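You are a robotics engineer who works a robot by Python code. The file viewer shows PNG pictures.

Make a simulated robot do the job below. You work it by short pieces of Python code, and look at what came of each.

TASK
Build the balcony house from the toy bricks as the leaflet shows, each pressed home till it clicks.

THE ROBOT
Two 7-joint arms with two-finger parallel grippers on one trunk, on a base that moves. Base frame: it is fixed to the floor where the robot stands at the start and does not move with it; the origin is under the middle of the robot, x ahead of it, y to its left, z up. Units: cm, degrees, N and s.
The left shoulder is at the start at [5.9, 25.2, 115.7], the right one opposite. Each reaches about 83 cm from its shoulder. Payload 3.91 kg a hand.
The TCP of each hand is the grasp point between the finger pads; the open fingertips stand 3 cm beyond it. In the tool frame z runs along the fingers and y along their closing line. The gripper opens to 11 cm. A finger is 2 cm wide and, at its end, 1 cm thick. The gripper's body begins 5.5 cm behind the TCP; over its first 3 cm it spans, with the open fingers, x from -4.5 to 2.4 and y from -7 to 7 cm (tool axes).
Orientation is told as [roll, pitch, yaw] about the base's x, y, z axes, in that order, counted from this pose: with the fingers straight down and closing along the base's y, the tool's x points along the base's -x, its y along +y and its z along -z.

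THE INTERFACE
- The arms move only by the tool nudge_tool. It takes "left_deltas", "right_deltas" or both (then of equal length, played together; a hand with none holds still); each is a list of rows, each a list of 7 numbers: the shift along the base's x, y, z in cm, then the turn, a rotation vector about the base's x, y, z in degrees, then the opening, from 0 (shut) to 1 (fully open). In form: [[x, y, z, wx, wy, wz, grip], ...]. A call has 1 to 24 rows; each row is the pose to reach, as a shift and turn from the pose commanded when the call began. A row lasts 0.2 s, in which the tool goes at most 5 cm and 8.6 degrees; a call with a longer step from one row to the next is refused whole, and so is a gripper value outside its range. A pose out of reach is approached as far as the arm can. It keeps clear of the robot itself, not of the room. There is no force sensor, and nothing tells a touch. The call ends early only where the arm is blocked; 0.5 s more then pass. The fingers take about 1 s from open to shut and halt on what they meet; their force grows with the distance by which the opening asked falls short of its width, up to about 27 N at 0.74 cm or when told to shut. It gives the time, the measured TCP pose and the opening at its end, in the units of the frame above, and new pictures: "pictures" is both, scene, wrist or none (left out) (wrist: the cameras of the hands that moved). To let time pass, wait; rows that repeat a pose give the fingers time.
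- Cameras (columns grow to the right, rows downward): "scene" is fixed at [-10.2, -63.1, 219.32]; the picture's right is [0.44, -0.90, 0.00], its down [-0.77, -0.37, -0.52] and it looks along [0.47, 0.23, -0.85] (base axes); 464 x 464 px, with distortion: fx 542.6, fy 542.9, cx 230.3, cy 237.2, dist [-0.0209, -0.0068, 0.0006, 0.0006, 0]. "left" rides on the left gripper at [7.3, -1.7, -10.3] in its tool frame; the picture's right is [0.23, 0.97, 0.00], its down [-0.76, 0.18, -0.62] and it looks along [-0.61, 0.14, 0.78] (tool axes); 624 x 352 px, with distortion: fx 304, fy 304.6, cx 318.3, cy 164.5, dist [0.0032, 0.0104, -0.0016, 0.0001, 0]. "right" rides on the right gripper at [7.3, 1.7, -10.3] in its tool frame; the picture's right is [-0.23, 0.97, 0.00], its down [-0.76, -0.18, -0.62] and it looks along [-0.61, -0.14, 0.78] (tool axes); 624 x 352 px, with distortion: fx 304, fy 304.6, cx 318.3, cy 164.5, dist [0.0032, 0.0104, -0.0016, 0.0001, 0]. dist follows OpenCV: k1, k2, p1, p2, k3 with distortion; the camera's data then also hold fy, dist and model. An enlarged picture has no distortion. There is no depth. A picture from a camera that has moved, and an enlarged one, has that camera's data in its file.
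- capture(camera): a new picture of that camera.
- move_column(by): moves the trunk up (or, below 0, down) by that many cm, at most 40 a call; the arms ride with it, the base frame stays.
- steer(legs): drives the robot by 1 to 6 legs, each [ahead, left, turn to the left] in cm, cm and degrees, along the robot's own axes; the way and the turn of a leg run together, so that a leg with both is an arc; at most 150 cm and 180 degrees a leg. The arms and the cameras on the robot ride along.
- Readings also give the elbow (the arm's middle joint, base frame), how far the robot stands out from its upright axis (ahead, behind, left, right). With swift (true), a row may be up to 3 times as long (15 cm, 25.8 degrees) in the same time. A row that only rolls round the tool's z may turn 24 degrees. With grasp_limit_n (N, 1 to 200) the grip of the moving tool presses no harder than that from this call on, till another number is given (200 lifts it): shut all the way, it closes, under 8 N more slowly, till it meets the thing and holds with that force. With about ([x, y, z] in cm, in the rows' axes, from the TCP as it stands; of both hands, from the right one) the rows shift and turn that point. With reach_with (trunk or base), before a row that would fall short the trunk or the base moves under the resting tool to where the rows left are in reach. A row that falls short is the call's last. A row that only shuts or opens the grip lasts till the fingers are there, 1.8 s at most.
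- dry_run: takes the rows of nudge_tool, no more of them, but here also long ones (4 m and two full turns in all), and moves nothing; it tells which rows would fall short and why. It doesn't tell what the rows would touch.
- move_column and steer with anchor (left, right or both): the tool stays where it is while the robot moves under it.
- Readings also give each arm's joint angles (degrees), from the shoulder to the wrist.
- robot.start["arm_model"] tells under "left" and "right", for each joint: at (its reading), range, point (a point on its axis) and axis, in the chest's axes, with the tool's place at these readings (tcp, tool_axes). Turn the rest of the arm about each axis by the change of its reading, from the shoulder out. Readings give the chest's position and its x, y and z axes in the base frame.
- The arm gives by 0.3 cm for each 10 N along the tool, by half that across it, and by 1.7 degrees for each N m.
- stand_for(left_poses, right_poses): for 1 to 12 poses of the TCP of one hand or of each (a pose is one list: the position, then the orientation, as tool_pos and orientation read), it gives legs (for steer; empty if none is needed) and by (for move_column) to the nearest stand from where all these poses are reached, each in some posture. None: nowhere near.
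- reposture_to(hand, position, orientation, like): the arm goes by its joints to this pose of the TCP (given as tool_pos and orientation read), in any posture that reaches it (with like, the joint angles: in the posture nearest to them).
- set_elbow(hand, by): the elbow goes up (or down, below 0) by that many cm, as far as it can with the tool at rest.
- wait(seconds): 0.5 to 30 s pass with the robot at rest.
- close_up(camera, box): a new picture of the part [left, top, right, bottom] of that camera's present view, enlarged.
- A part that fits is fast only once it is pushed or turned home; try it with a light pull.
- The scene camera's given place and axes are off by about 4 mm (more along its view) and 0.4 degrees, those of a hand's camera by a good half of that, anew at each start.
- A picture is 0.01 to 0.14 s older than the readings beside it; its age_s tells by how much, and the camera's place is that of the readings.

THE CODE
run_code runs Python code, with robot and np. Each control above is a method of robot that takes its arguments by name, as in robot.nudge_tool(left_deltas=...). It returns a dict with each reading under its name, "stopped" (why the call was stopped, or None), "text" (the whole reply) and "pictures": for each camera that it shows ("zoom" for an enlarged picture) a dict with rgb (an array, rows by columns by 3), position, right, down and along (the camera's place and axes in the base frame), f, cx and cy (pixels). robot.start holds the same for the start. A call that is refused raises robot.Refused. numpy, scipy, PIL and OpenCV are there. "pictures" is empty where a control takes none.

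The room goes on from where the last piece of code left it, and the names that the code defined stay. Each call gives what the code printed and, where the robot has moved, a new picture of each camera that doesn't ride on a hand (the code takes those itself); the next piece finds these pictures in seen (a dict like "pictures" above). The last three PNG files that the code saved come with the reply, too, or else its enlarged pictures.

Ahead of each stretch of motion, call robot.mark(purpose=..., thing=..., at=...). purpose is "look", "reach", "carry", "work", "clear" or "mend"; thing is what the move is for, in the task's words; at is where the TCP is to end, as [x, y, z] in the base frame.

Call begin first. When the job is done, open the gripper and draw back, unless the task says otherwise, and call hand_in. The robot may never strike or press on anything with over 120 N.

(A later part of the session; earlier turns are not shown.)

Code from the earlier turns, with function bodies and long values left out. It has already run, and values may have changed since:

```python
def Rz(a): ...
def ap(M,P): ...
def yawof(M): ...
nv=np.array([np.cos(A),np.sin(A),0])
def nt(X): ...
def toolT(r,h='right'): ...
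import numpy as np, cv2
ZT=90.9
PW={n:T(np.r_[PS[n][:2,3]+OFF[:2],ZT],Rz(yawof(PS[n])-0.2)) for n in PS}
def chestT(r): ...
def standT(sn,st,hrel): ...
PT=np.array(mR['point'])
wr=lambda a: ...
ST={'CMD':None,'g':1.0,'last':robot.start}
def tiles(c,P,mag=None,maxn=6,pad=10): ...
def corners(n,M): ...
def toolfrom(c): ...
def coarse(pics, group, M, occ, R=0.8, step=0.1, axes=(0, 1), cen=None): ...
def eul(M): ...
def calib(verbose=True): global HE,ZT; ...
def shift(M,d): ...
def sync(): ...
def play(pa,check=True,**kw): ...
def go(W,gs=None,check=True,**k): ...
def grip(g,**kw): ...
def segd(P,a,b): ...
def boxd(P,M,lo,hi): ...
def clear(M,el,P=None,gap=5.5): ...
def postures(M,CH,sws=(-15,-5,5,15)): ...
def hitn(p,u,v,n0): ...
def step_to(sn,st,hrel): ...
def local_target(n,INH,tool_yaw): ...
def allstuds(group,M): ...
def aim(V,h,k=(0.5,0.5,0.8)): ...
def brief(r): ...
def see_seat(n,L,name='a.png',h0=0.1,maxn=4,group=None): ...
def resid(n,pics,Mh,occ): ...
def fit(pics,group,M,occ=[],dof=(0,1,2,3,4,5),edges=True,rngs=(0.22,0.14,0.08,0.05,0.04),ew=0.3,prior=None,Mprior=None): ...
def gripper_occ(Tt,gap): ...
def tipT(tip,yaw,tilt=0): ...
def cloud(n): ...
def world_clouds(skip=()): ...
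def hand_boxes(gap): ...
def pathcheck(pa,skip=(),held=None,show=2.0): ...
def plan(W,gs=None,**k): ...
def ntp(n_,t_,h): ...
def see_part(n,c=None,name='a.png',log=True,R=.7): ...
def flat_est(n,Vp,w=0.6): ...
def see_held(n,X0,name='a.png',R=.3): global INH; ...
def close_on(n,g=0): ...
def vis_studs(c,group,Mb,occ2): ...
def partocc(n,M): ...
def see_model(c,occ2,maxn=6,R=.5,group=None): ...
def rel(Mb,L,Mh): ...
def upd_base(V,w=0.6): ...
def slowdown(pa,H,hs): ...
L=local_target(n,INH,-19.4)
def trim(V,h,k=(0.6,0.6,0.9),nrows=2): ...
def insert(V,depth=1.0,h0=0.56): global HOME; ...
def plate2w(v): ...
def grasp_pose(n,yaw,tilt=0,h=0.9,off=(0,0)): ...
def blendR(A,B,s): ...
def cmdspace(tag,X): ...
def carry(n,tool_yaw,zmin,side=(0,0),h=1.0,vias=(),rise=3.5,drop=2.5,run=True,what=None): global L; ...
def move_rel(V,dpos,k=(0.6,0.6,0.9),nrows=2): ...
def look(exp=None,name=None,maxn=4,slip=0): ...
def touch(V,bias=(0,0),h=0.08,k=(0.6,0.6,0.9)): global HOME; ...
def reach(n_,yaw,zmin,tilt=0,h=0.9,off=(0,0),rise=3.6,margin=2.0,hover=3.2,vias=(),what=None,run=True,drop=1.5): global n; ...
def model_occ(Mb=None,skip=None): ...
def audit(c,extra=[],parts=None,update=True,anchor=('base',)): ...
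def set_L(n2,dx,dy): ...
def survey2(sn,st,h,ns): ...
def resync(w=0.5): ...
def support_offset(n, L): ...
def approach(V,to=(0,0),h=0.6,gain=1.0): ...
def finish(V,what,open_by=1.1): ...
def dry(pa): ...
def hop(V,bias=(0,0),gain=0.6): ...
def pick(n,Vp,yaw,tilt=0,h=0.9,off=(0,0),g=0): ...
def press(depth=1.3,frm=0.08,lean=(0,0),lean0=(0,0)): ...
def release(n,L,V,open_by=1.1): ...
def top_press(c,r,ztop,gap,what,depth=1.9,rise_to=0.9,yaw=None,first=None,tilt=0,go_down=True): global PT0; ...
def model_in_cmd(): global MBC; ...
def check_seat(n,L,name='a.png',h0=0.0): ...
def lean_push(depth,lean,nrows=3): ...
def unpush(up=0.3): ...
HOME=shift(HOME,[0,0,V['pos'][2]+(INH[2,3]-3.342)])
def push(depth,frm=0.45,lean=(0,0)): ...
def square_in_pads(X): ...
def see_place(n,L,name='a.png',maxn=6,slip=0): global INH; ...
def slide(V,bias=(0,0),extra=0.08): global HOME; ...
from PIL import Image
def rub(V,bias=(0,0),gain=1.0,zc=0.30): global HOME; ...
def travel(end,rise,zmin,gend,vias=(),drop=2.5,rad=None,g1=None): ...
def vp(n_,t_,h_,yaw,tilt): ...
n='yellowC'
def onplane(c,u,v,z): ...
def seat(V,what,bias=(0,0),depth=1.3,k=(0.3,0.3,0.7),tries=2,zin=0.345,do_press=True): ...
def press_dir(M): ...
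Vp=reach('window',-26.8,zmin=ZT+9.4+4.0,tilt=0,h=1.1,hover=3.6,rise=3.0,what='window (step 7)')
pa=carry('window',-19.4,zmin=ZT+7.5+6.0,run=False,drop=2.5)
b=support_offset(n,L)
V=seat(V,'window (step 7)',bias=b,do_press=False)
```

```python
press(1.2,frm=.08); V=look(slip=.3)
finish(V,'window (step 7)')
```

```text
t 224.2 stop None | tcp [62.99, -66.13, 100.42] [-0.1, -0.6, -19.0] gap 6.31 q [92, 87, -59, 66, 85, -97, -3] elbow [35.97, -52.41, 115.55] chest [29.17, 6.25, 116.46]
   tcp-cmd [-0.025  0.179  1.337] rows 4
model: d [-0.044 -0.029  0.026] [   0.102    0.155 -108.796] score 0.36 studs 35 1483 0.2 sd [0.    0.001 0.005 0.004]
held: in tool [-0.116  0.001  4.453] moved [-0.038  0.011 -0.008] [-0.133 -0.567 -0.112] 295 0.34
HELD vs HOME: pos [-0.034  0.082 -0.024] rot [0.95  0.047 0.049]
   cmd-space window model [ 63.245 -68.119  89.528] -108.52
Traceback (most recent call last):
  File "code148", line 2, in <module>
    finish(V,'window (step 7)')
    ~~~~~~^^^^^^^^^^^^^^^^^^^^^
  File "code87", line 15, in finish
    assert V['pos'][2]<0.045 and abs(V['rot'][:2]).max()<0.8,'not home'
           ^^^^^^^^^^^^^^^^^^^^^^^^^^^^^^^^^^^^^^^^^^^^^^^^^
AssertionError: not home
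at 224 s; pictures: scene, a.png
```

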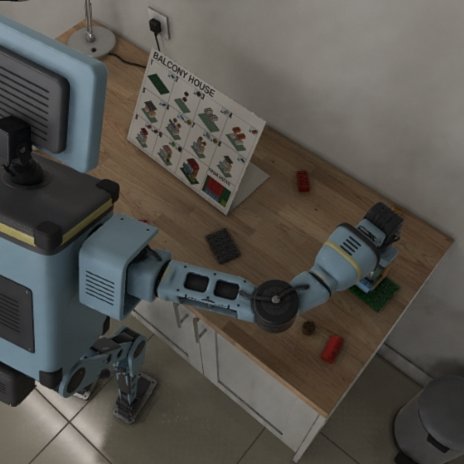

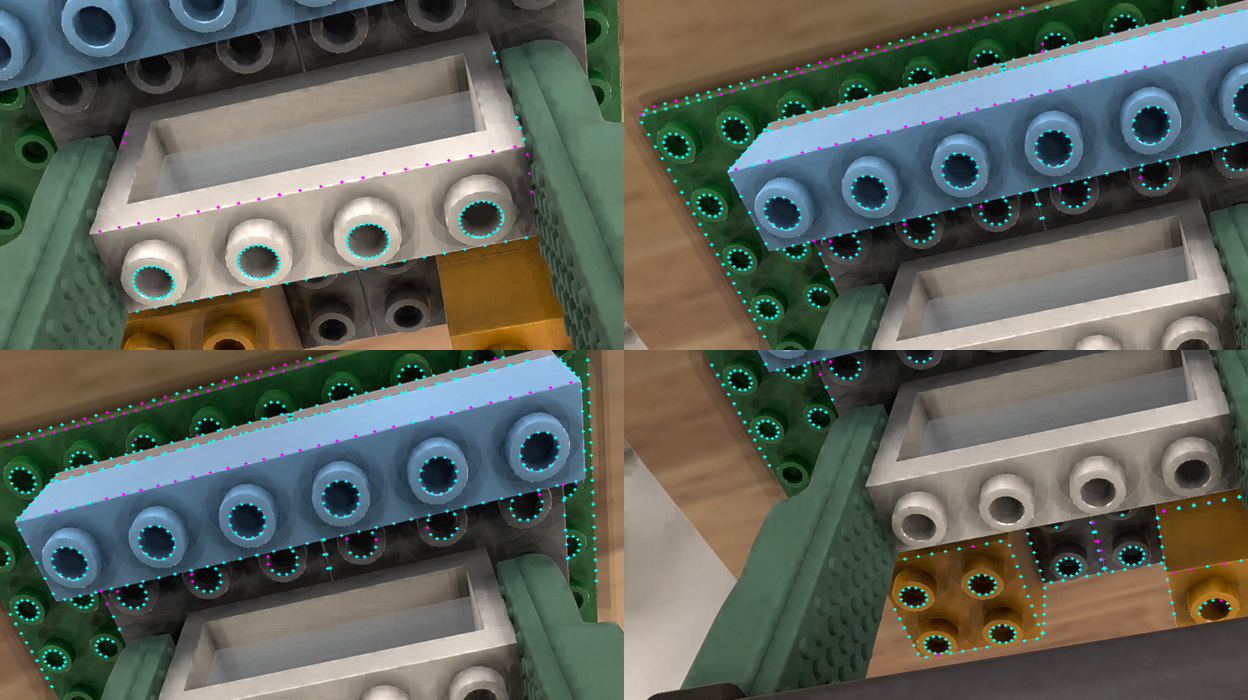

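```python
robot.mark(purpose='clear',thing='window (step 7)',at=shift(HOME,[0,0,3])[:3,3].tolist())
release(n,L,V,1.1); pos,rot=check_seat(n,L)
```

```text
t 225.5 stop None | tcp [62.98, -66.45, 100.38] [-0.1, -0.2, -19.0] gap 7.51 q [92, 87, -58, 66, 85, -98, -3] elbow [35.85, -52.22, 115.35] chest [29.16, 6.03, 116.46]
   tcp-cmd [-0.036 -0.142  0.157] rows 5
model: d [ 0.014 -0.051  0.019] [   0.021    0.078 -108.794] score 0.37 studs 34 1451 0.2 sd [0.    0.001 0.005 0.004]
SEAT window pos [-0.021  0.003 -0.024] rot [-0.323 -0.148 -0.076] 336 0.17 | tips vs stud tops -3.08
at 226 s; pictures: scene, a.png
```

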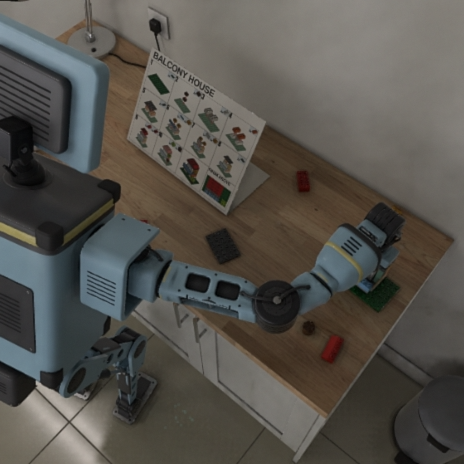

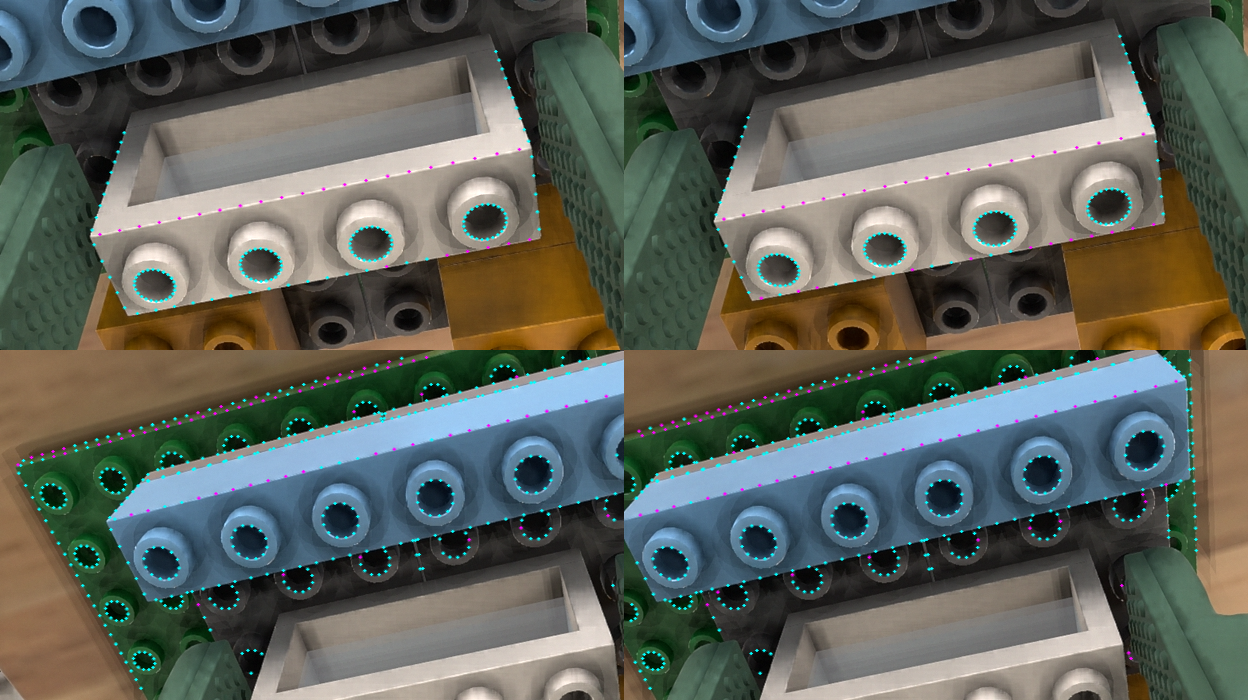

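```python
set_L('window',-.028,.022)
Gp,w=grasp_pose('yellowA',-19.8,15,.95); gA=(w+2.0)/11.02
C=ST['CMD']; a=shift(C,[0,0,5.2]); mid=vp(85,-47,14.2,-19.5,10)
pa=plan([a,mid],[ST['g'],gA],rad=[1.5],v=4.4,w=8.2); m=pathcheck(pa,show=1.5); ok=dry(pa)
print(np.array([[*nt(p[0][:3,3])] for p in pa]).round(1))
assert m>0.2 and ok
robot.mark(purpose='reach',thing='yellow 2x2 brick (step 7)',at=Gp[:3,3].tolist()); play(pa)
```

```text
clearances: tip-window 0.49@0, finger-window 0.50@0, tip-greyB 1.18@0, tip-greyA 1.21@0, tip-yellowC 1.23@2, finger-yellowC 1.26@0, tip-blue 1.26@0, tip-yellowD 1.44@0, tip-yellowB 1.44@0 | rows 6
   dry: every row is in reach
[[ 77.2 -49.1 101.4]
 [ 77.2 -49.1 103.8]
 [ 79.5 -48.5 105.3]
 [ 82.3 -47.7 105.2]
 [ 84.2 -47.2 105.1]
 [ 85.  -47.  105.1]]
t 227.4 stop None | tcp [71.19, -66.0, 105.1] [0.0, -9.9, -19.7] gap 5.18 q [103, 76, -56, 56, 75, -98, -3] elbow [42.0, -50.54, 115.28] chest [29.24, 6.14, 116.48]
   tcp-cmd [0.085 0.167 0.037] rows 6
at 227 s; pictures: scene
```

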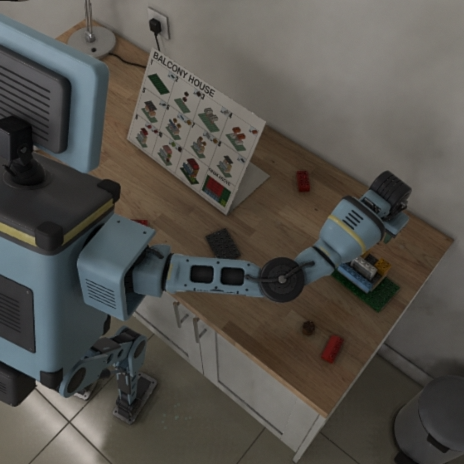

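```python
def step_to(sn,st,hrel,anchor=None):
    S=standT(sn,st,hrel); x,y,h=ST['last']['robot x, y, heading']; d=Rz(-h)@(S[:3,3]-[x,y,0]); leg=[float(d[0]),float(d[1]),float(wr(yawof(S)-h))]
    if abs(leg[2])<1: leg[2]=0.
    print('leg',leg); r=robot.steer(legs=[leg],**({'anchor':anchor} if anchor else {})); brief(r); print(r['robot x, y, heading'],'shoulder',nt(ap(chestT(r),PT[1])[0])); sync()
    if r['stopped']: print(r['text']); raise RuntimeError('stopped')
    return r
print(ST['last']['robot x, y, heading'], nt(ap(chestT(ST['last']),PT[1])[0]))
r=step_to(37.2,-27,14,anchor='right'); print(ST['CMD'][:3,3])
```

```text
[24.68, 5.79, 0.1] [ 34.823 -10.955 115.641]
leg [-1.0444429500562764, -15.785680272812115, 0.0]
t 234.1 stop stopped in leg 1: the robot was blocked (the scanner: something stands in the base's way); the commanded pose is now the measured one | tcp [70.77, -66.93, 105.0] [0.0, -9.9, -19.8] gap 5.18 q [96, 80, -54, 90, 82, -99, 27] elbow [38.12, -67.09, 114.94] chest [28.2, -9.54, 116.45]
[23.83, -9.32, 0.1] shoulder [ 37.499 -26.456 115.611]
time: 234.1
left_tool_pos: [60.21, 38.55, 114.78]
left_orientation: [0.3, -41.7, 26.8]
left_finger_gap: 11.02
left_joint angles: [135.2, 101.2, -76.8, 138.0, -105.2, 95.2, -122.1]
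left_elbow: [26.44, 49.02, 115.25]
right_tool_pos: [70.77, -66.93, 105.0]
right_orientation: [0.0, -9.9, -19.8]
right_finger_gap: 5.18
right_joint angles: [95.6, 80.1, -53.6, 90.1, 81.9, -98.7, 27.1]
right_elbow: [38.12, -67.09, 114.94]
trunk travel left (down, up): [-41.9, 9.6]
robot x, y, heading: [23.83, -9.32, 0.1]
stands out: [50.4, 28.3, 65.3, 64.1]
chest position: [28.2, -9.54, 116.45]
chest axes: [[0.9077, -0.0011, -0.4196], [0.0012, 1.0, 0.0], [0.4196, -0.0005, 0.9077]]
stopped in leg 1: the robot was blocked (the scanner: something stands in the base's way); the commanded pose is now the measured one
Traceback (most recent call last):
  File "code151", line 8, in <module>
    r=step_to(37.2,-27,14,anchor='right'); print(ST['CMD'][:3,3])
  File "code151", line 5, in step_to
    if r['stopped']: print(r['text']); raise RuntimeError('stopped')
                                       ^^^^^^^^^^^^^^^^^^^^^^^^^^^^^
RuntimeError: stopped
at 234 s; pictures: scene
```

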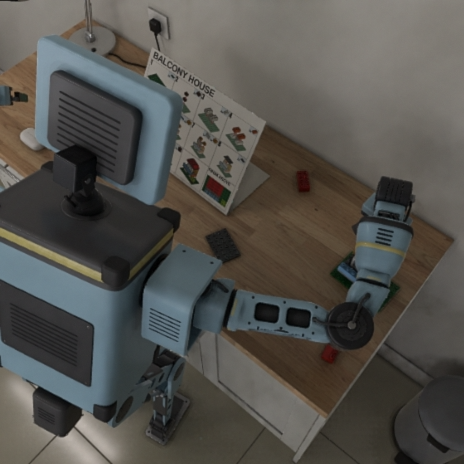

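```python
ST['CMD']=toolT(ST['last'])
Gp,w=grasp_pose('yellowA',-19.8,15,.95)
hov=shift(Gp,[0,0,3.2]); v1=shift(hov,np.r_[-1.5*nv[:2],0]+[0,0,3.0])
pa=plan([v1,hov],[gA,gA],rad=[2.5],v=4.4,w=8.2); m=pathcheck(pa+[(shift(Gp,[0,0,1.6]),gA),(Gp,gA)],show=1.5); ok=dry(pa+[(Gp,gA)])
print(np.array([[*nt(p[0][:3,3])] for p in pa]).round(1))
```

```text
clearances: tip-table 0.68@8, tip-yellowA 1.00@8, finger-yellowA 1.22@8, body-wall 1.96@6, tip-wall 3.36@6, finger-wall 3.63@6 | rows 9
   dry: every row is in reach
[[ 86.1 -47.6 104.6]
 [ 88.5 -47.3 103.9]
 [ 92.  -46.8 102.9]
 [ 95.5 -46.2 101.9]
 [ 98.2 -45.9 100.5]
 [ 99.4 -45.8  98.9]
 [ 99.8 -45.8  98.1]]
at 234 s; pictures: scene
```

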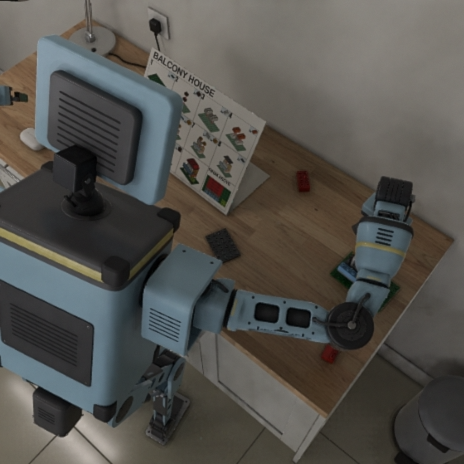

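```python
robot.mark(purpose='reach',thing='yellow 2x2 brick (step 7)',at=Gp[:3,3].tolist()); play(pa); n='yellowA'
Vp=see_part(n,R=1.0); c=Vp['c']; Image.fromarray(c['rgb']).resize((1248,704)).save('b.png')
```

```text
t 235.9 stop None | tcp [85.78, -68.46, 98.13] [0.2, -14.9, -20.2] gap 5.18 q [100, 53, -55, 50, 65, -87, 12] elbow [51.56, -60.11, 111.49] chest [28.2, -9.54, 116.46]
   tcp-cmd [-0.005  0.138  0.074] rows 7
yellowA score 0.36 d [-0.02  -0.121 -0.044] rp [ 0.026 -0.06 ] dyaw -0.04 168 0.29 | in tool [ 1.045 -0.053  7.252]
at 236 s; pictures: scene, a.png, b.png
```

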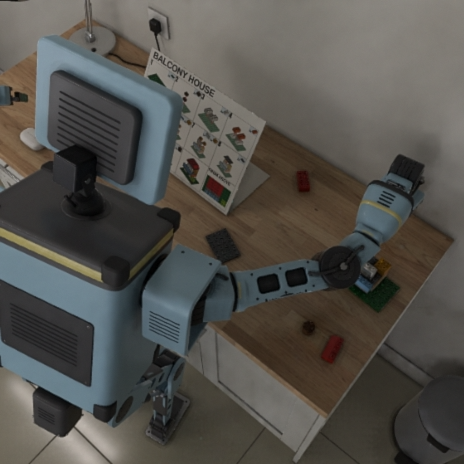

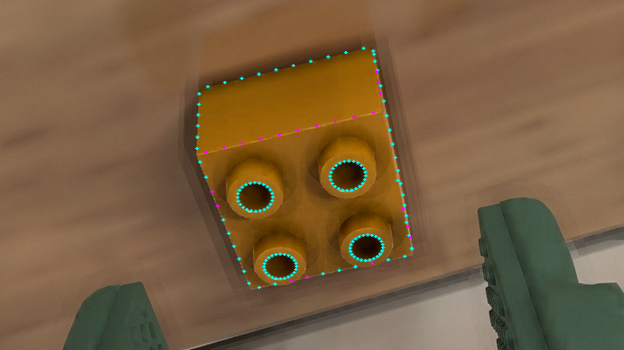

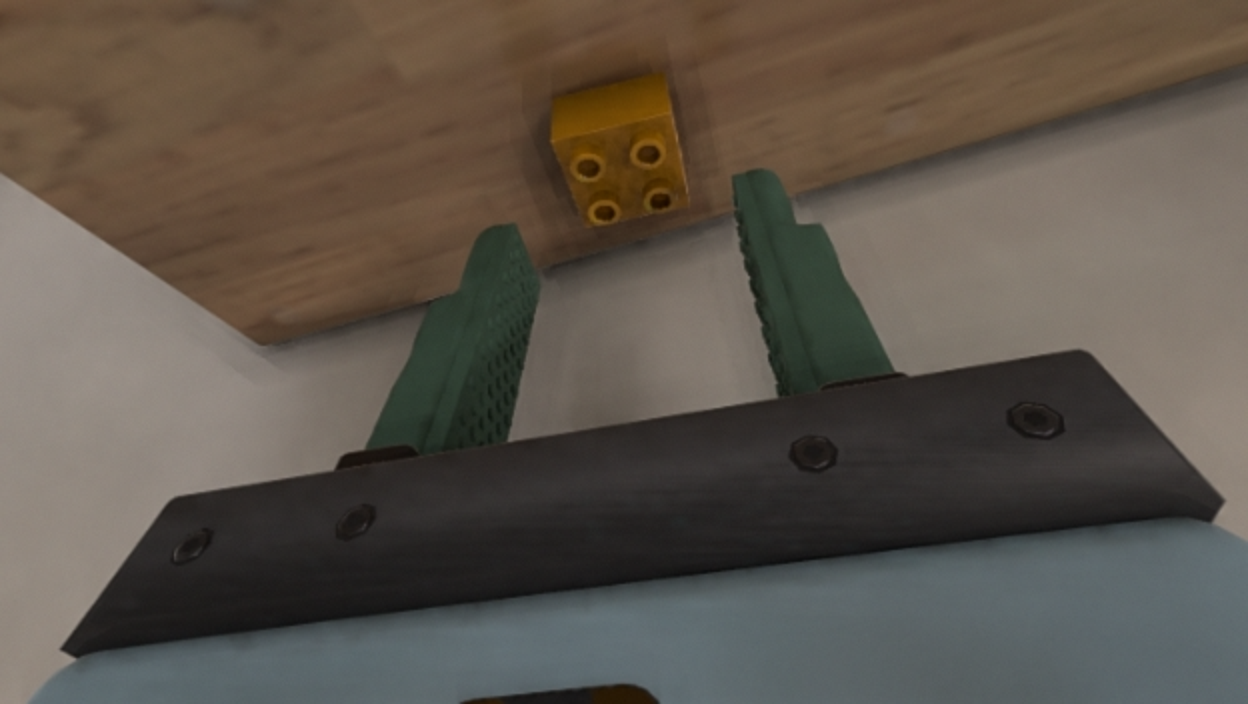

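```python
pick('yellowA',Vp,-19.8,tilt=15,h=.95)
pa=carry('yellowA',-19.4,zmin=ZT+9.4+5.6,run=False,drop=2.5,rise=3.5); dry(pa)
print(np.array([[*nt(p[0][:3,3])] for p in pa]).round(1))
```

```text
clearances: tip-table 0.62@3, tip-yellowA 0.98@2, body-wall 1.95@3, tip-wall 3.36@3, finger-wall 3.62@3 | rows 4
t 237.0 stop None | tcp [85.91, -68.71, 94.78] [0.2, -15.0, -20.2] gap 5.18 q [97, 53, -58, 50, 67, -82, 12] elbow [51.25, -59.89, 110.66] chest [28.2, -9.54, 116.43]
   tcp-cmd [ 0.138 -0.039 -0.019] rows 4
yellowA score 0.38 d [ 0.111  0.019 -0.005] rp [-0.01  -0.002] dyaw -0.04 346 0.27 | in tool [0.369 0.076 4.106]
   expected in tool [ 0.246 -0.     4.068]
t 237.8 stop None | tcp [85.93, -68.7, 94.77] [0.2, -15.0, -20.2] gap 3.06 q [97, 53, -58, 50, 67, -82, 12] elbow [51.25, -59.89, 110.66] chest [28.21, -9.54, 116.43]
   tcp-cmd [ 0.158 -0.029 -0.029] rows 1
held yellowA score 0.35 in tool [ 0.344 -0.025  4.129] rp world [ 0.037 -0.263] vs before [-0.025 -0.025  0.022] [-0.005 -0.252  0.131] 141 0.24
clearances: held-yellowD 0.57@9, held-table 0.59@0, tip-table 1.37@0, tip-yellowD 1.37@9, body-wall 1.95@0, held-wall 3.07@0, tip-wall 3.47@0, finger-wall 3.74@0 | rows 10
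   dry: every row is in reach
[[ 99.8 -45.9  96.3]
 [ 99.8 -45.9  99.2]
 [ 99.8 -45.9 103.5]
 [ 97.1 -46.8 105.9]
 [ 93.1 -48.2 105.9]
 [ 89.  -49.5 105.9]
 [ 85.  -50.9 105.9]
 [ 81.6 -52.1 105.8]
 [ 80.3 -52.5 104.1]
 [ 80.3 -52.5 103.1]]
at 238 s; pictures: scene, a.png
```

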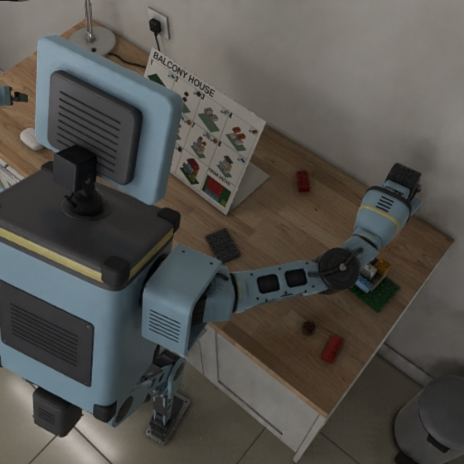

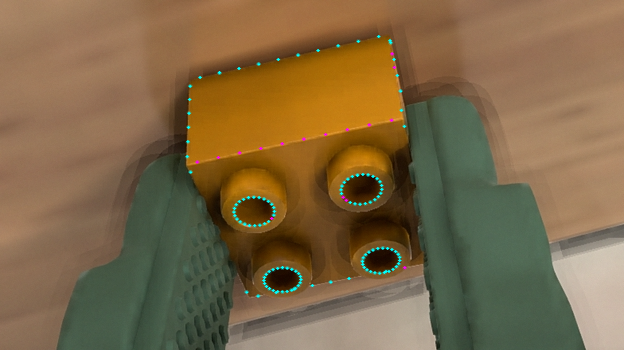

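```python
V=carry('yellowA',-19.4,zmin=ZT+7,vias=[ntp(90,-49,14.8)],drop=2.5,rise=3.0,what='yellow 2x2 brick (step 7)')
b=support_offset(n,L); print('b',b)
```

```text
clearances: held-table 0.57@0, held-yellowD 0.57@8, tip-table 1.34@0, tip-yellowD 1.37@8, body-wall 1.95@0, held-wall 3.07@0, tip-wall 3.47@0, finger-wall 3.74@0 | rows 9
t 240.1 stop None | tcp [65.36, -70.51, 103.27] [0.0, -14.6, -18.8] gap 3.06 q [86, 96, -53, 99, 88, -84, 23] elbow [30.35, -68.14, 117.58] chest [28.21, -9.54, 116.43]
   tcp-cmd [ 0.178 -0.134  0.219] rows 9
model: d [ 0.012 -0.045 -0.056] [   0.126    0.207 -108.767] score 0.37 studs 20 1064 0.26 sd [0.001 0.001 0.005 0.006]
held: in tool [ 0.35  -0.021  4.115] moved [ 0.006  0.004 -0.014] [-0.008  0.122 -0.054] 141 0.16
HELD vs HOME: pos [0.065 0.165 1.353] rot [-0.167 -0.279 -0.16 ]
   cmd-space yellowA model [ 63.198 -67.929  90.594] -108.58
b [-0.032  0.022]
at 240 s; pictures: scene, a.png
```

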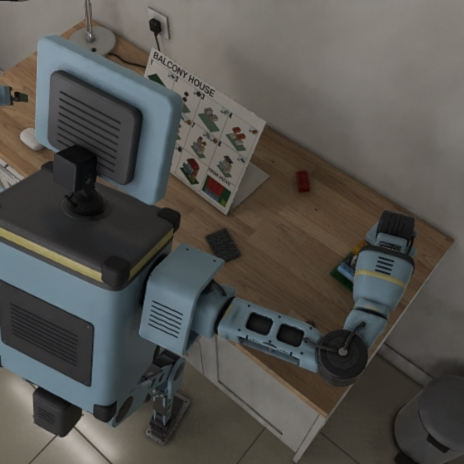

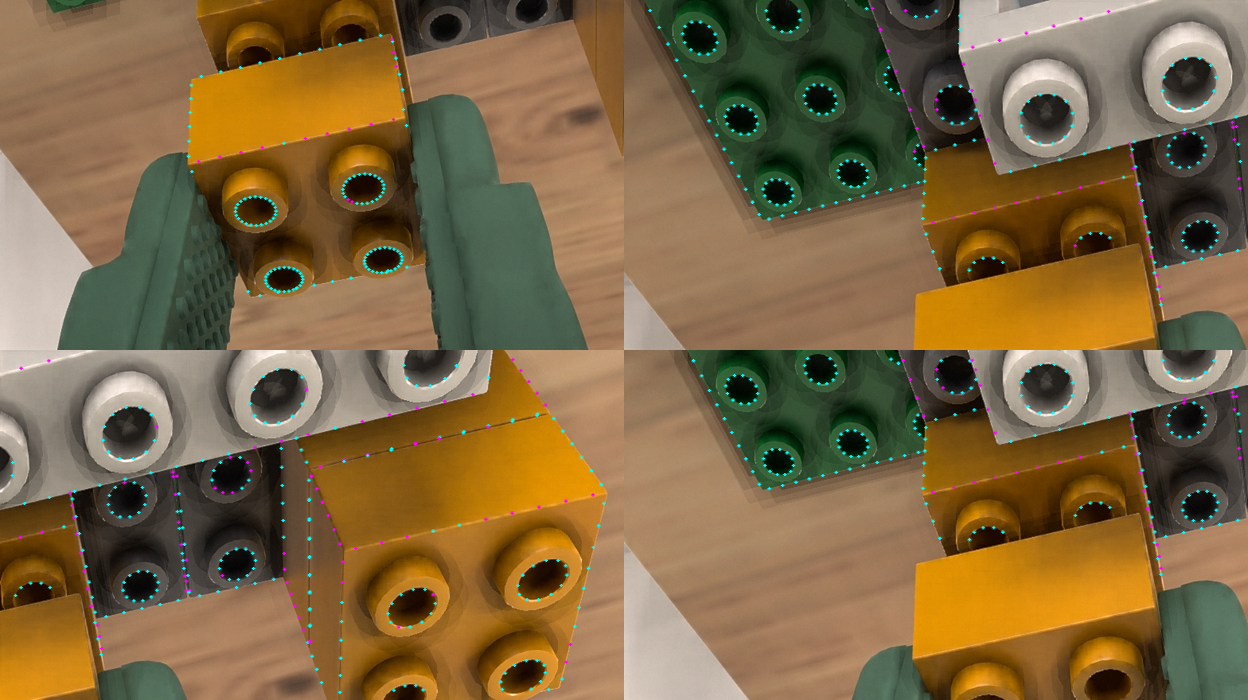

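```python
V=seat(V,'yellow 2x2 brick (step 7)',bias=b,depth=1.1)
```

```text
t 241.4 stop None | tcp [65.19, -70.33, 102.2] [0.3, -14.8, -18.7] gap 3.06 q [84, 96, -54, 99, 89, -81, 23] elbow [29.95, -68.05, 117.86] chest [28.19, -9.49, 116.44]
   tcp-cmd [ 0.113 -0.09   0.423] rows 4
model: d [-0.053  0.069 -0.088] [   0.002    0.071 -108.715] score 0.37 studs 20 854 0.28 sd [0.001 0.001 0.005 0.007]
held: in tool [ 0.349 -0.023  4.116] moved [-0.001 -0.002  0.002] [ 0.001 -0.013  0.01 ] 137 0.14
HELD vs HOME: pos [-0.019  0.057  0.267] rot [0.039 0.172 0.219]
   cmd-space yellowA model [ 63.152 -67.934  90.403] -108.86
   >>> move error [0.013 0.035 0.187]
t 242.6 stop None | tcp [65.23, -70.31, 101.89] [0.1, -15.5, -18.6] gap 3.06 q [84, 97, -55, 100, 88, -79, 23] elbow [29.41, -68.27, 117.74] chest [28.19, -9.38, 116.5]
   tcp-cmd [ 0.061 -0.04   1.293] rows 4
model: d [-0.054  0.074  0.005] [   0.06     0.081 -108.669] score 0.39 studs 18 764 0.27 sd [0.001 0.001 0.005 0.007]
held: in tool [ 0.352 -0.025  4.109] moved [ 0.003 -0.002 -0.007] [ 0.023  0.38  -0.011] 128 0.16
HELD vs HOME: pos [-0.022  0.06  -0.036] rot [ 0.282 -0.071  0.057]
   cmd-space yellowA model [ 63.166 -67.925  89.574] -108.69
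at 243 s; pictures: scene, a.png
```

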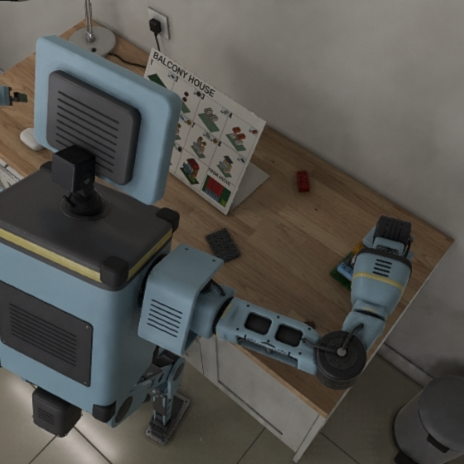

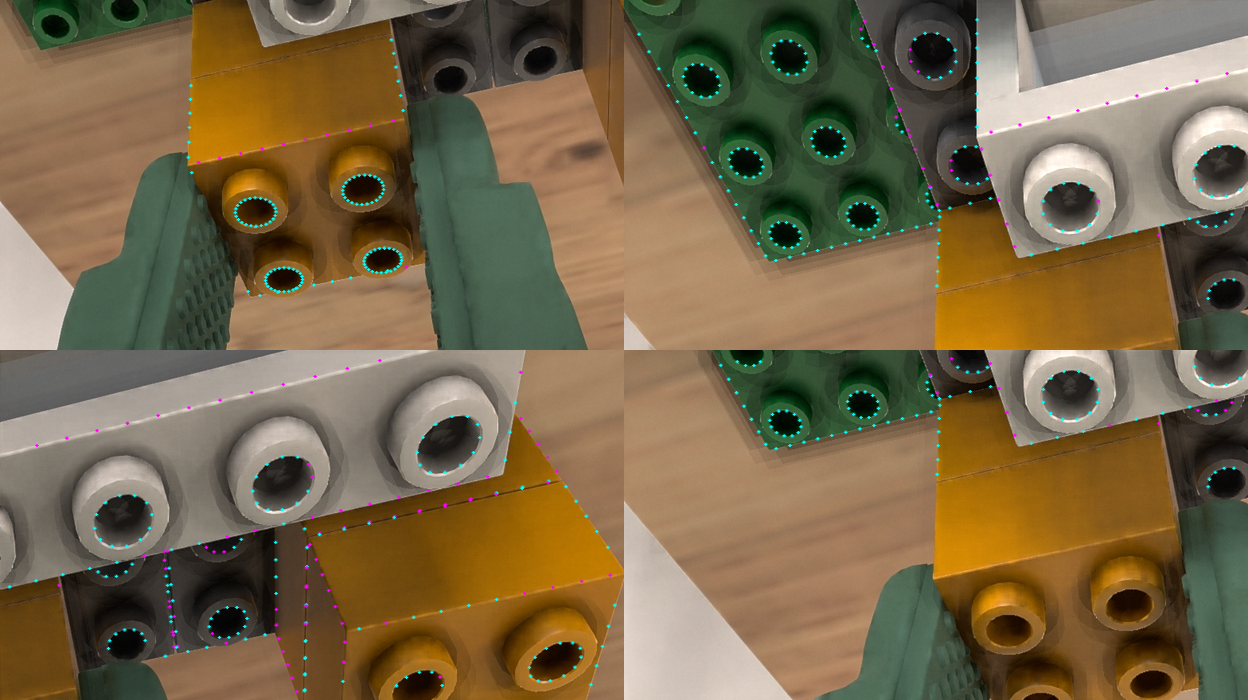

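```python
finish(V,'yellow 2x2 brick (step 7)')
print(yawof(PW['dark']),nt(PW['dark'][:3,3]))
for yw in (-38.3,51.7,-128.3):
    try:
        pa=reach('dark',yw,zmin=ZT+9.4+4.2,tilt=0,h=.08,hover=2.4,rise=3.0,run=False); Gp,w=grasp_pose('dark',yw,0,.08); print(yw,w); dry(pa+[(Gp,pa[-1][1])])
    except Exception as e: print(yw,repr(e))
```

```text
t 243.8 stop None | tcp [65.23, -70.39, 101.72] [0.1, -14.7, -18.6] gap 4.25 q [84, 96, -55, 100, 88, -80, 23] elbow [29.56, -67.87, 117.75] chest [28.24, -9.5, 116.46]
   tcp-cmd [ 0.149 -0.148  0.078] rows 4
model: d [ 0.061 -0.108 -0.028] [   0.008    0.066 -108.751] score 0.33 studs 19 754 0.29 sd [0.001 0.001 0.005 0.008]
SEAT yellowA pos [-0.02   0.047 -0.018] rot [ 0.055 -0.15   0.046] 153 0.14 | tips vs stud tops -1.65
51.42936480726535 [ 62.192 -14.894  90.863]
clearances: tip-table 0.08@15, tip-yellowA 0.43@0, tip-dark 0.71@15, tip-yellowC 0.90@1, tip-window 1.03@2, tip-yellowD 1.10@0, finger-yellowA 1.24@0, finger-dark 1.48@15 | rows 16
-38.3 9.600000000000001
   dry: every row is in reach
clearances: tip-table 0.08@16, tip-yellowA 0.43@0, tip-dark 1.00@16, tip-window 1.02@2, tip-yellowD 1.06@0, tip-yellowC 1.06@1, finger-yellowA 1.20@0, finger-yellowC 1.46@0 | rows 17
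51.7 6.4
   dry: every row is in reach
clearances: tip-table 0.08@20, tip-yellowA 0.43@0, tip-window 0.97@2, tip-dark 1.00@20, tip-yellowD 1.07@0, tip-yellowC 1.21@1, finger-yellowA 1.21@0, finger-yellowC 1.48@0 | rows 21
-128.3 6.4
   dry: right hand would fall short: row 14, 15, 16, 17, 18, 19, 20 (row 14: joint 1, 7 at its end (1 is at the shoulder); short by 2.6 cm and 7.0 degrees; another posture of the arm reaches the last pose; with reach_with the robot looks for a place from which the row
at 244 s; pictures: scene, a.png
```

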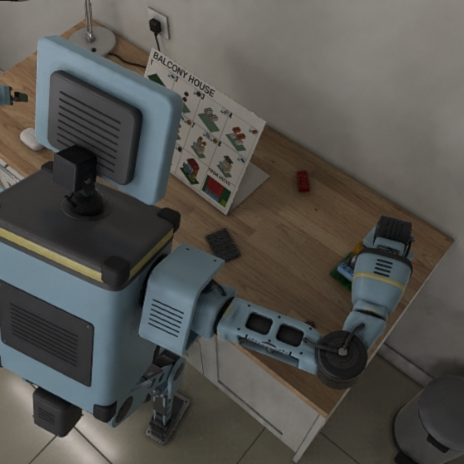

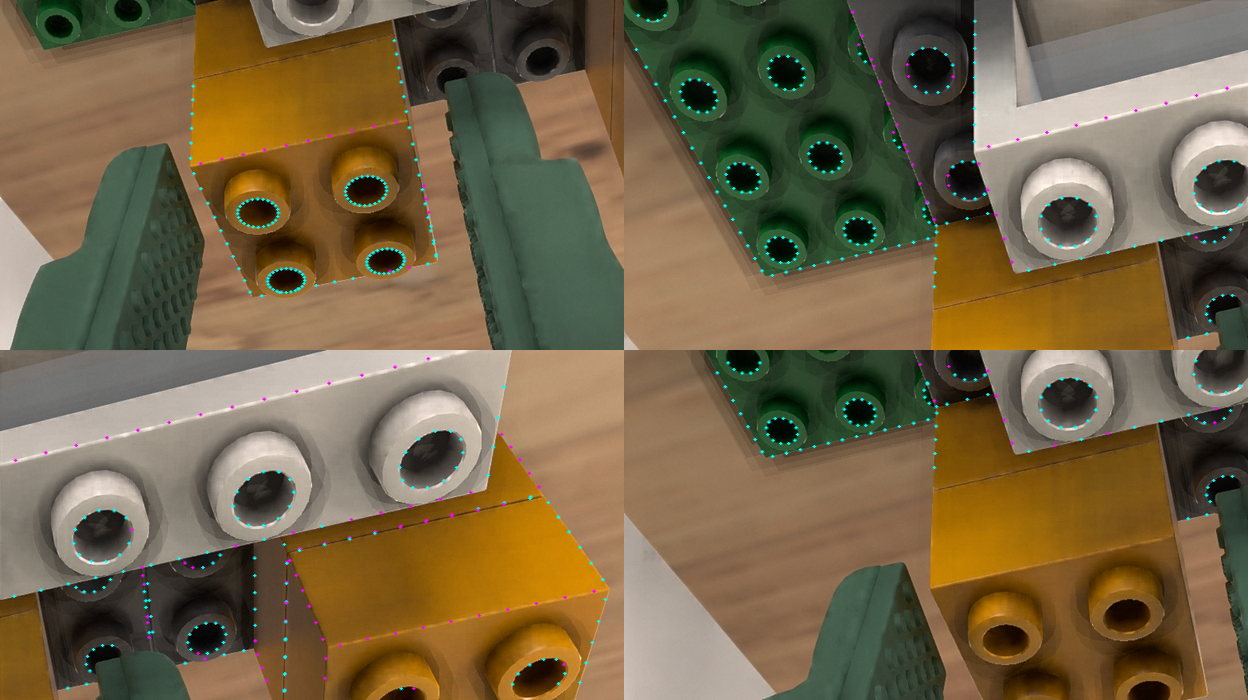

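```python
Vp=reach('dark',-38.3,zmin=ZT+9.4+4.4,tilt=0,h=.08,hover=2.4,rise=3.2,what='dark 4x6 plate (step 8)')
c=Vp['c']; Image.fromarray(c['rgb']).resize((1248,704)).save('b.png')
```

```text
clearances: tip-table 0.08@16, tip-yellowA 0.43@0, tip-dark 0.71@16, tip-yellowD 1.06@0, tip-yellowC 1.09@1, finger-yellowA 1.20@0, tip-window 1.23@2, finger-yellowC 1.46@0, finger-dark 1.48@16 | rows 17
t 247.4 stop None | tcp [56.65, -29.36, 96.56] [-0.3, -0.1, -38.6] gap 11.0 q [101, 53, -76, 141, 87, -99, 125] elbow [51.82, -59.64, 111.07] chest [28.2, -9.62, 116.61]
   tcp-cmd [-0.091  0.137  0.067] rows 15
dark score 0.4 d [ 0.048 -0.092  0.015] rp [ 0.171 -0.083] dyaw -0.04 1133 0.18 | in tool [-0.209  0.109  5.688]
at 247 s; pictures: scene, a.png, b.png
```

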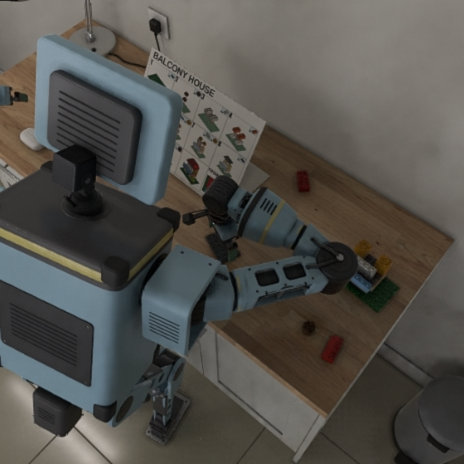

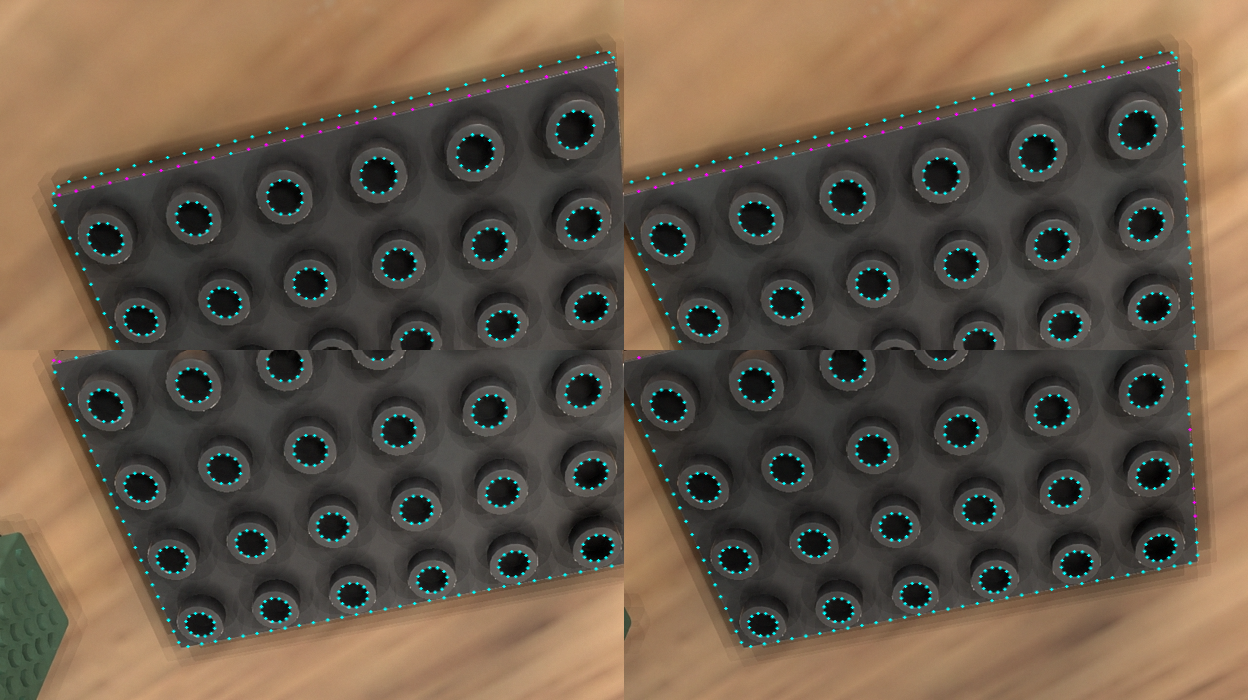

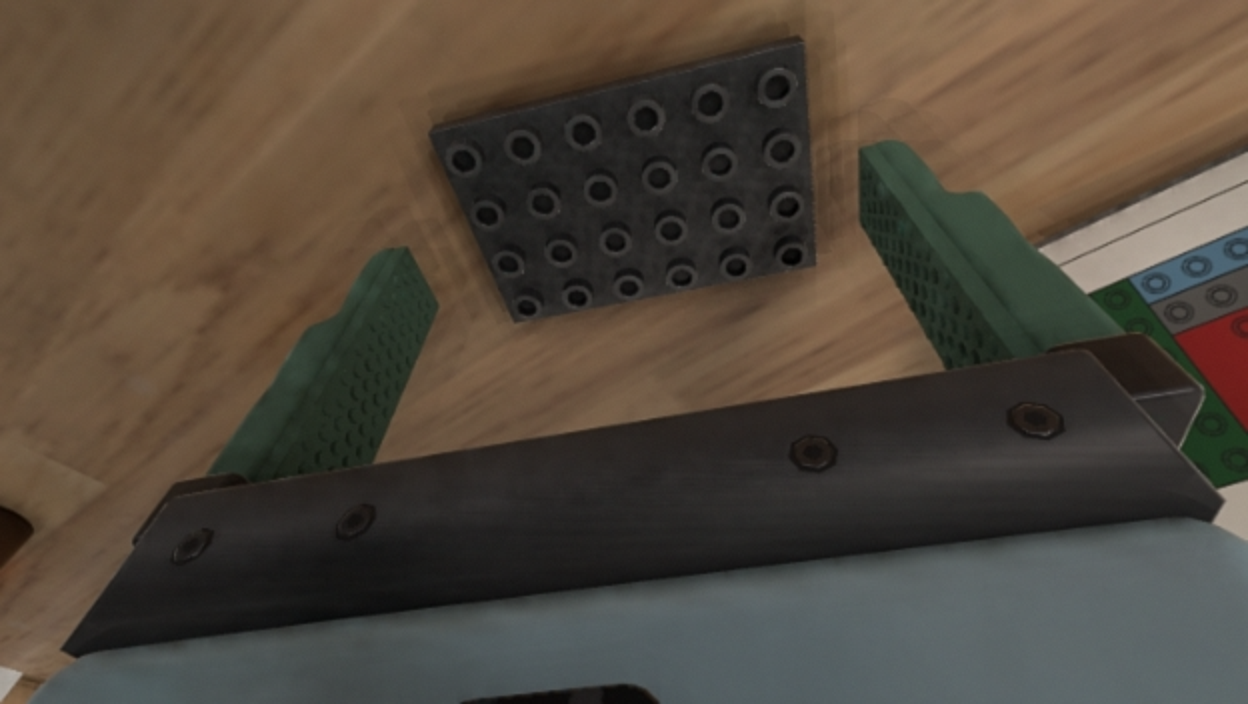

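```python
pick('dark',Vp,-38.3,tilt=0,h=.08)
pa=carry('dark',-19,zmin=ZT+9.4+5.2,run=False,drop=2.0,rise=3.5); dry(pa)
print(np.array([[*nt(p[0][:3,3])] for p in pa]).round(1))
```

```text
clearances: tip-table 0.04@3, tip-dark 0.71@2 | rows 4
t 248.5 stop None | tcp [56.81, -29.58, 94.22] [-0.3, -0.1, -38.6] gap 11.0 q [98, 54, -78, 140, 82, -97, 124] elbow [51.39, -59.82, 109.75] chest [28.21, -9.62, 116.61]
   tcp-cmd [ 0.04  -0.026  0.167] rows 4
dark score 0.4 d [ 0.043 -0.087  0.117] rp [ 0.116 -0.065] dyaw 0.11 881 0.18 | in tool [0.072 0.099 3.299]
   expected in tool [0.   0.   3.23]
t 249.5 stop None | tcp [56.81, -29.58, 94.22] [-0.3, -0.1, -38.6] gap 9.49 q [98, 54, -78, 140, 82, -97, 124] elbow [51.39, -59.82, 109.75] chest [28.2, -9.62, 116.61]
   tcp-cmd [ 0.04  -0.026  0.167] rows 1
held dark score 0.4 in tool [ 0.067 -0.01   3.301] rp world [ 0.096 -0.077] vs before [-0.005 -0.01   0.003] [-0.007 -0.022  0.014] 916 0.17
clearances: held-window 0.57@13, held-yellowC 0.57@13, held-yellowA 0.57@13, held-table 0.62@0, tip-yellowC 0.75@13, tip-table 0.79@0, tip-yellowA 0.80@13 | rows 14
   dry: every row is in reach
[[ 62.2 -14.9  95.6]
 [ 62.2 -14.9  98.5]
 [ 62.2 -14.9 102.8]
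 [ 63.4 -17.3 105.5]
 [ 65.4 -21.1 105.6]
 [ 67.3 -25.  105.7]
 [ 69.3 -28.8 105.7]
 [ 71.2 -32.7 105.8]
 [ 73.2 -36.5 105.9]
 [ 75.2 -40.4 106. ]
 [ 77.1 -44.2 106. ]
 [ 78.8 -47.5 106.1]
 [ 79.7 -49.2 105.2]
 [ 79.7 -49.2 104.1]]
at 250 s; pictures: scene, a.png
```

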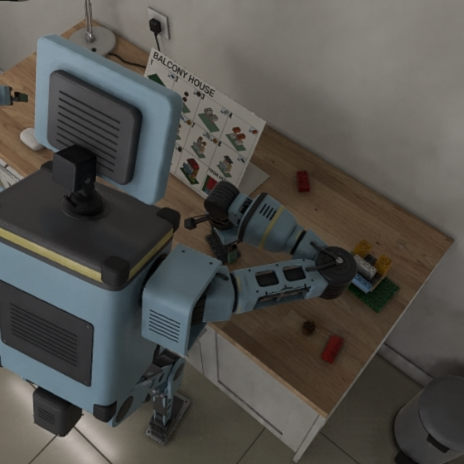

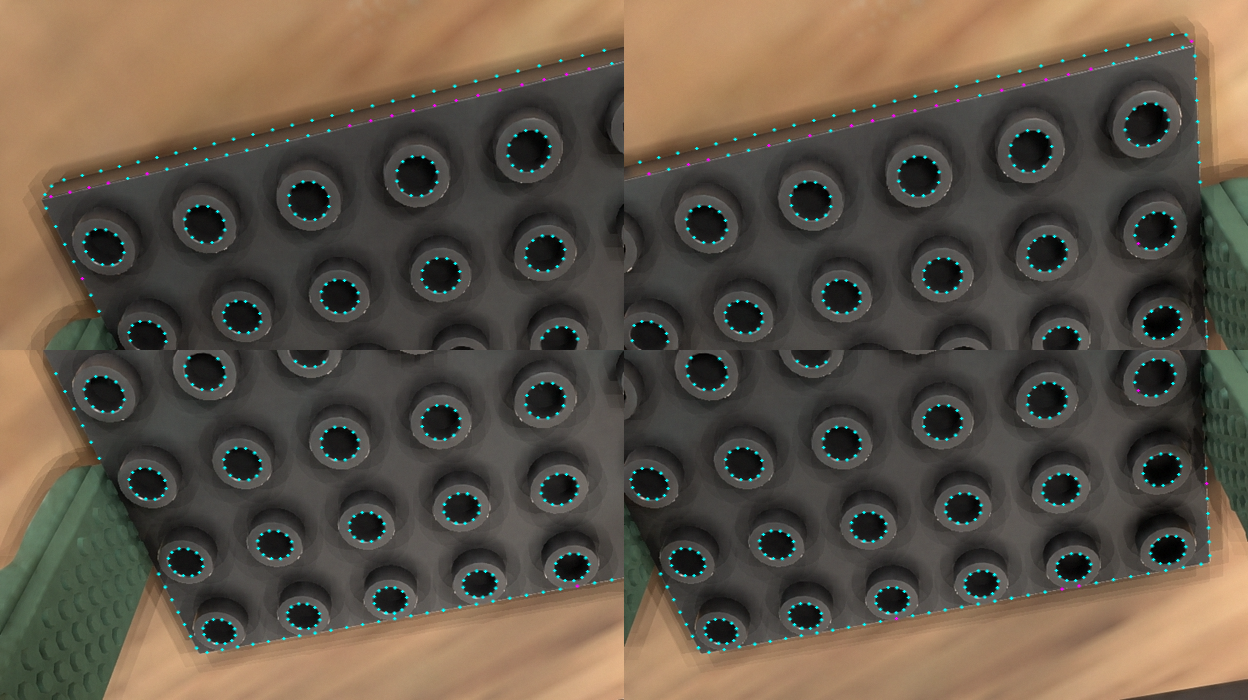

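```python
V=carry('dark',-19,zmin=ZT+9.4+5.2,drop=2.0,rise=3.5,what='dark 4x6 plate (step 8)')
b=support_offset(n,L); print('b',b)
```

```text
clearances: held-window 0.57@13, held-yellowC 0.57@13, held-yellowA 0.57@13, held-table 0.62@0, tip-yellowC 0.75@13, tip-table 0.79@0, tip-yellowA 0.80@13 | rows 14
t 252.7 stop None | tcp [65.53, -66.97, 104.23] [-0.4, -0.2, -18.6] gap 9.49 q [102, 85, -64, 93, 89, -104, 26] elbow [35.57, -67.94, 115.83] chest [28.18, -9.62, 116.68]
   tcp-cmd [0.134 0.09  0.09 ] rows 14
model: d [-0.016  0.127  0.019] [  -0.084    0.343 -108.679] score 0.36 studs 11 341 0.12 sd [0.    0.002 0.006 0.004]
held: in tool [ 0.058 -0.012  3.304] moved [-0.009 -0.002  0.003] [ 0.026 -0.013  0.01 ] 911 0.15
HELD vs HOME: pos [0.008 0.184 0.995] rot [ 0.036 -0.324  0.046]
   cmd-space dark model [ 63.146 -67.95   90.873] -108.79
b [-0.027  0.036]
at 253 s; pictures: scene, a.png
```

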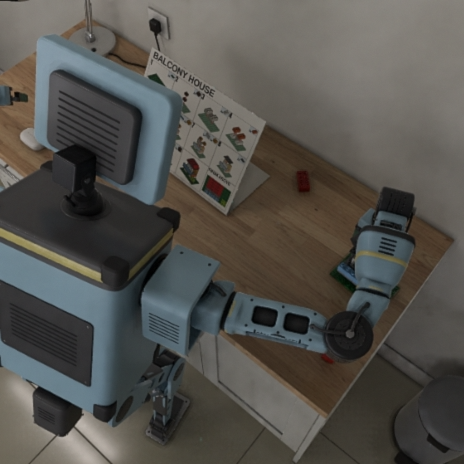

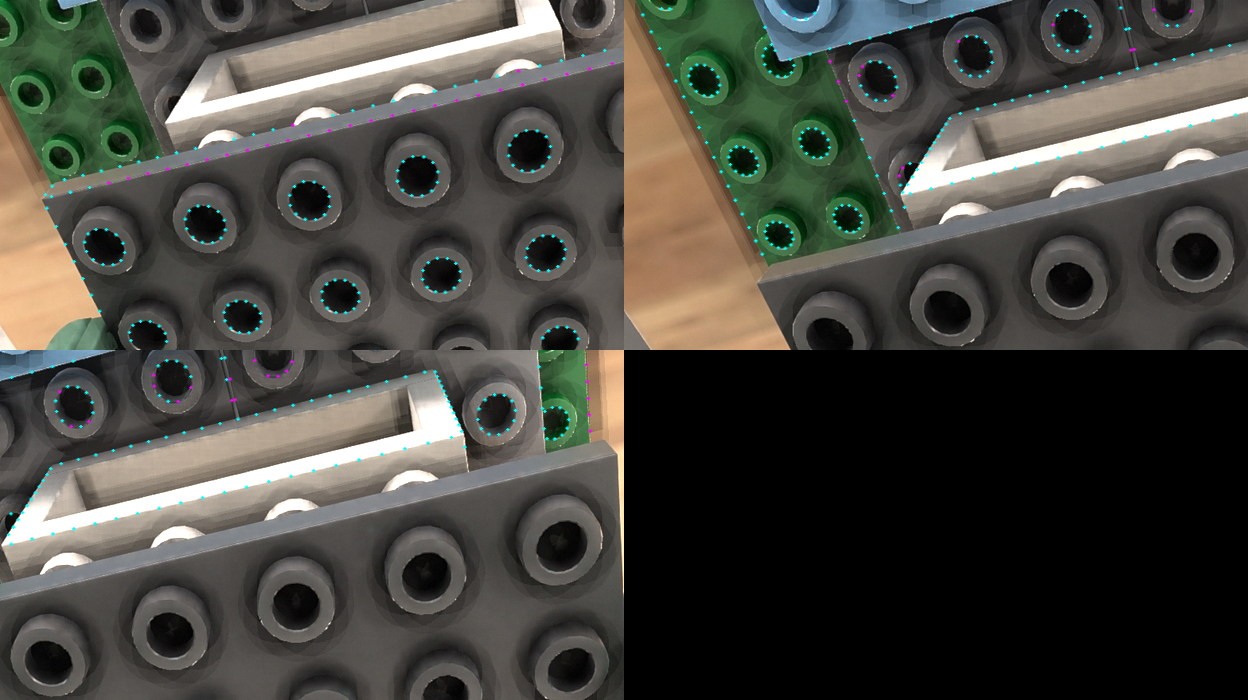

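```python
V=seat(V,'dark 4x6 plate (step 8)',bias=b,do_press=False,k=(.4,.4,.7))
```

```text
t 253.7 stop None | tcp [65.38, -66.95, 103.43] [-0.3, -0.5, -18.7] gap 9.49 q [101, 86, -64, 94, 90, -102, 26] elbow [35.16, -67.85, 115.87] chest [28.16, -9.58, 116.69]
   tcp-cmd [0.114 0.031 0.205] rows 4
model: d [0.054 0.066 0.083] [  -0.039    0.208 -108.602] score 0.39 studs 12 350 0.12 sd [0.    0.002 0.005 0.004]
held: in tool [ 0.057 -0.013  3.304] moved [-0.001 -0.     0.   ] [-0.006 -0.005 -0.001] 917 0.16
HELD vs HOME: pos [-0.036  0.018  0.309] rot [ 0.246 -0.197 -0.009]
   cmd-space dark model [ 63.127 -67.951  90.65 ] -108.77
   >>> move error [-0.01  -0.018  0.229]
at 254 s; pictures: scene, a.png
```

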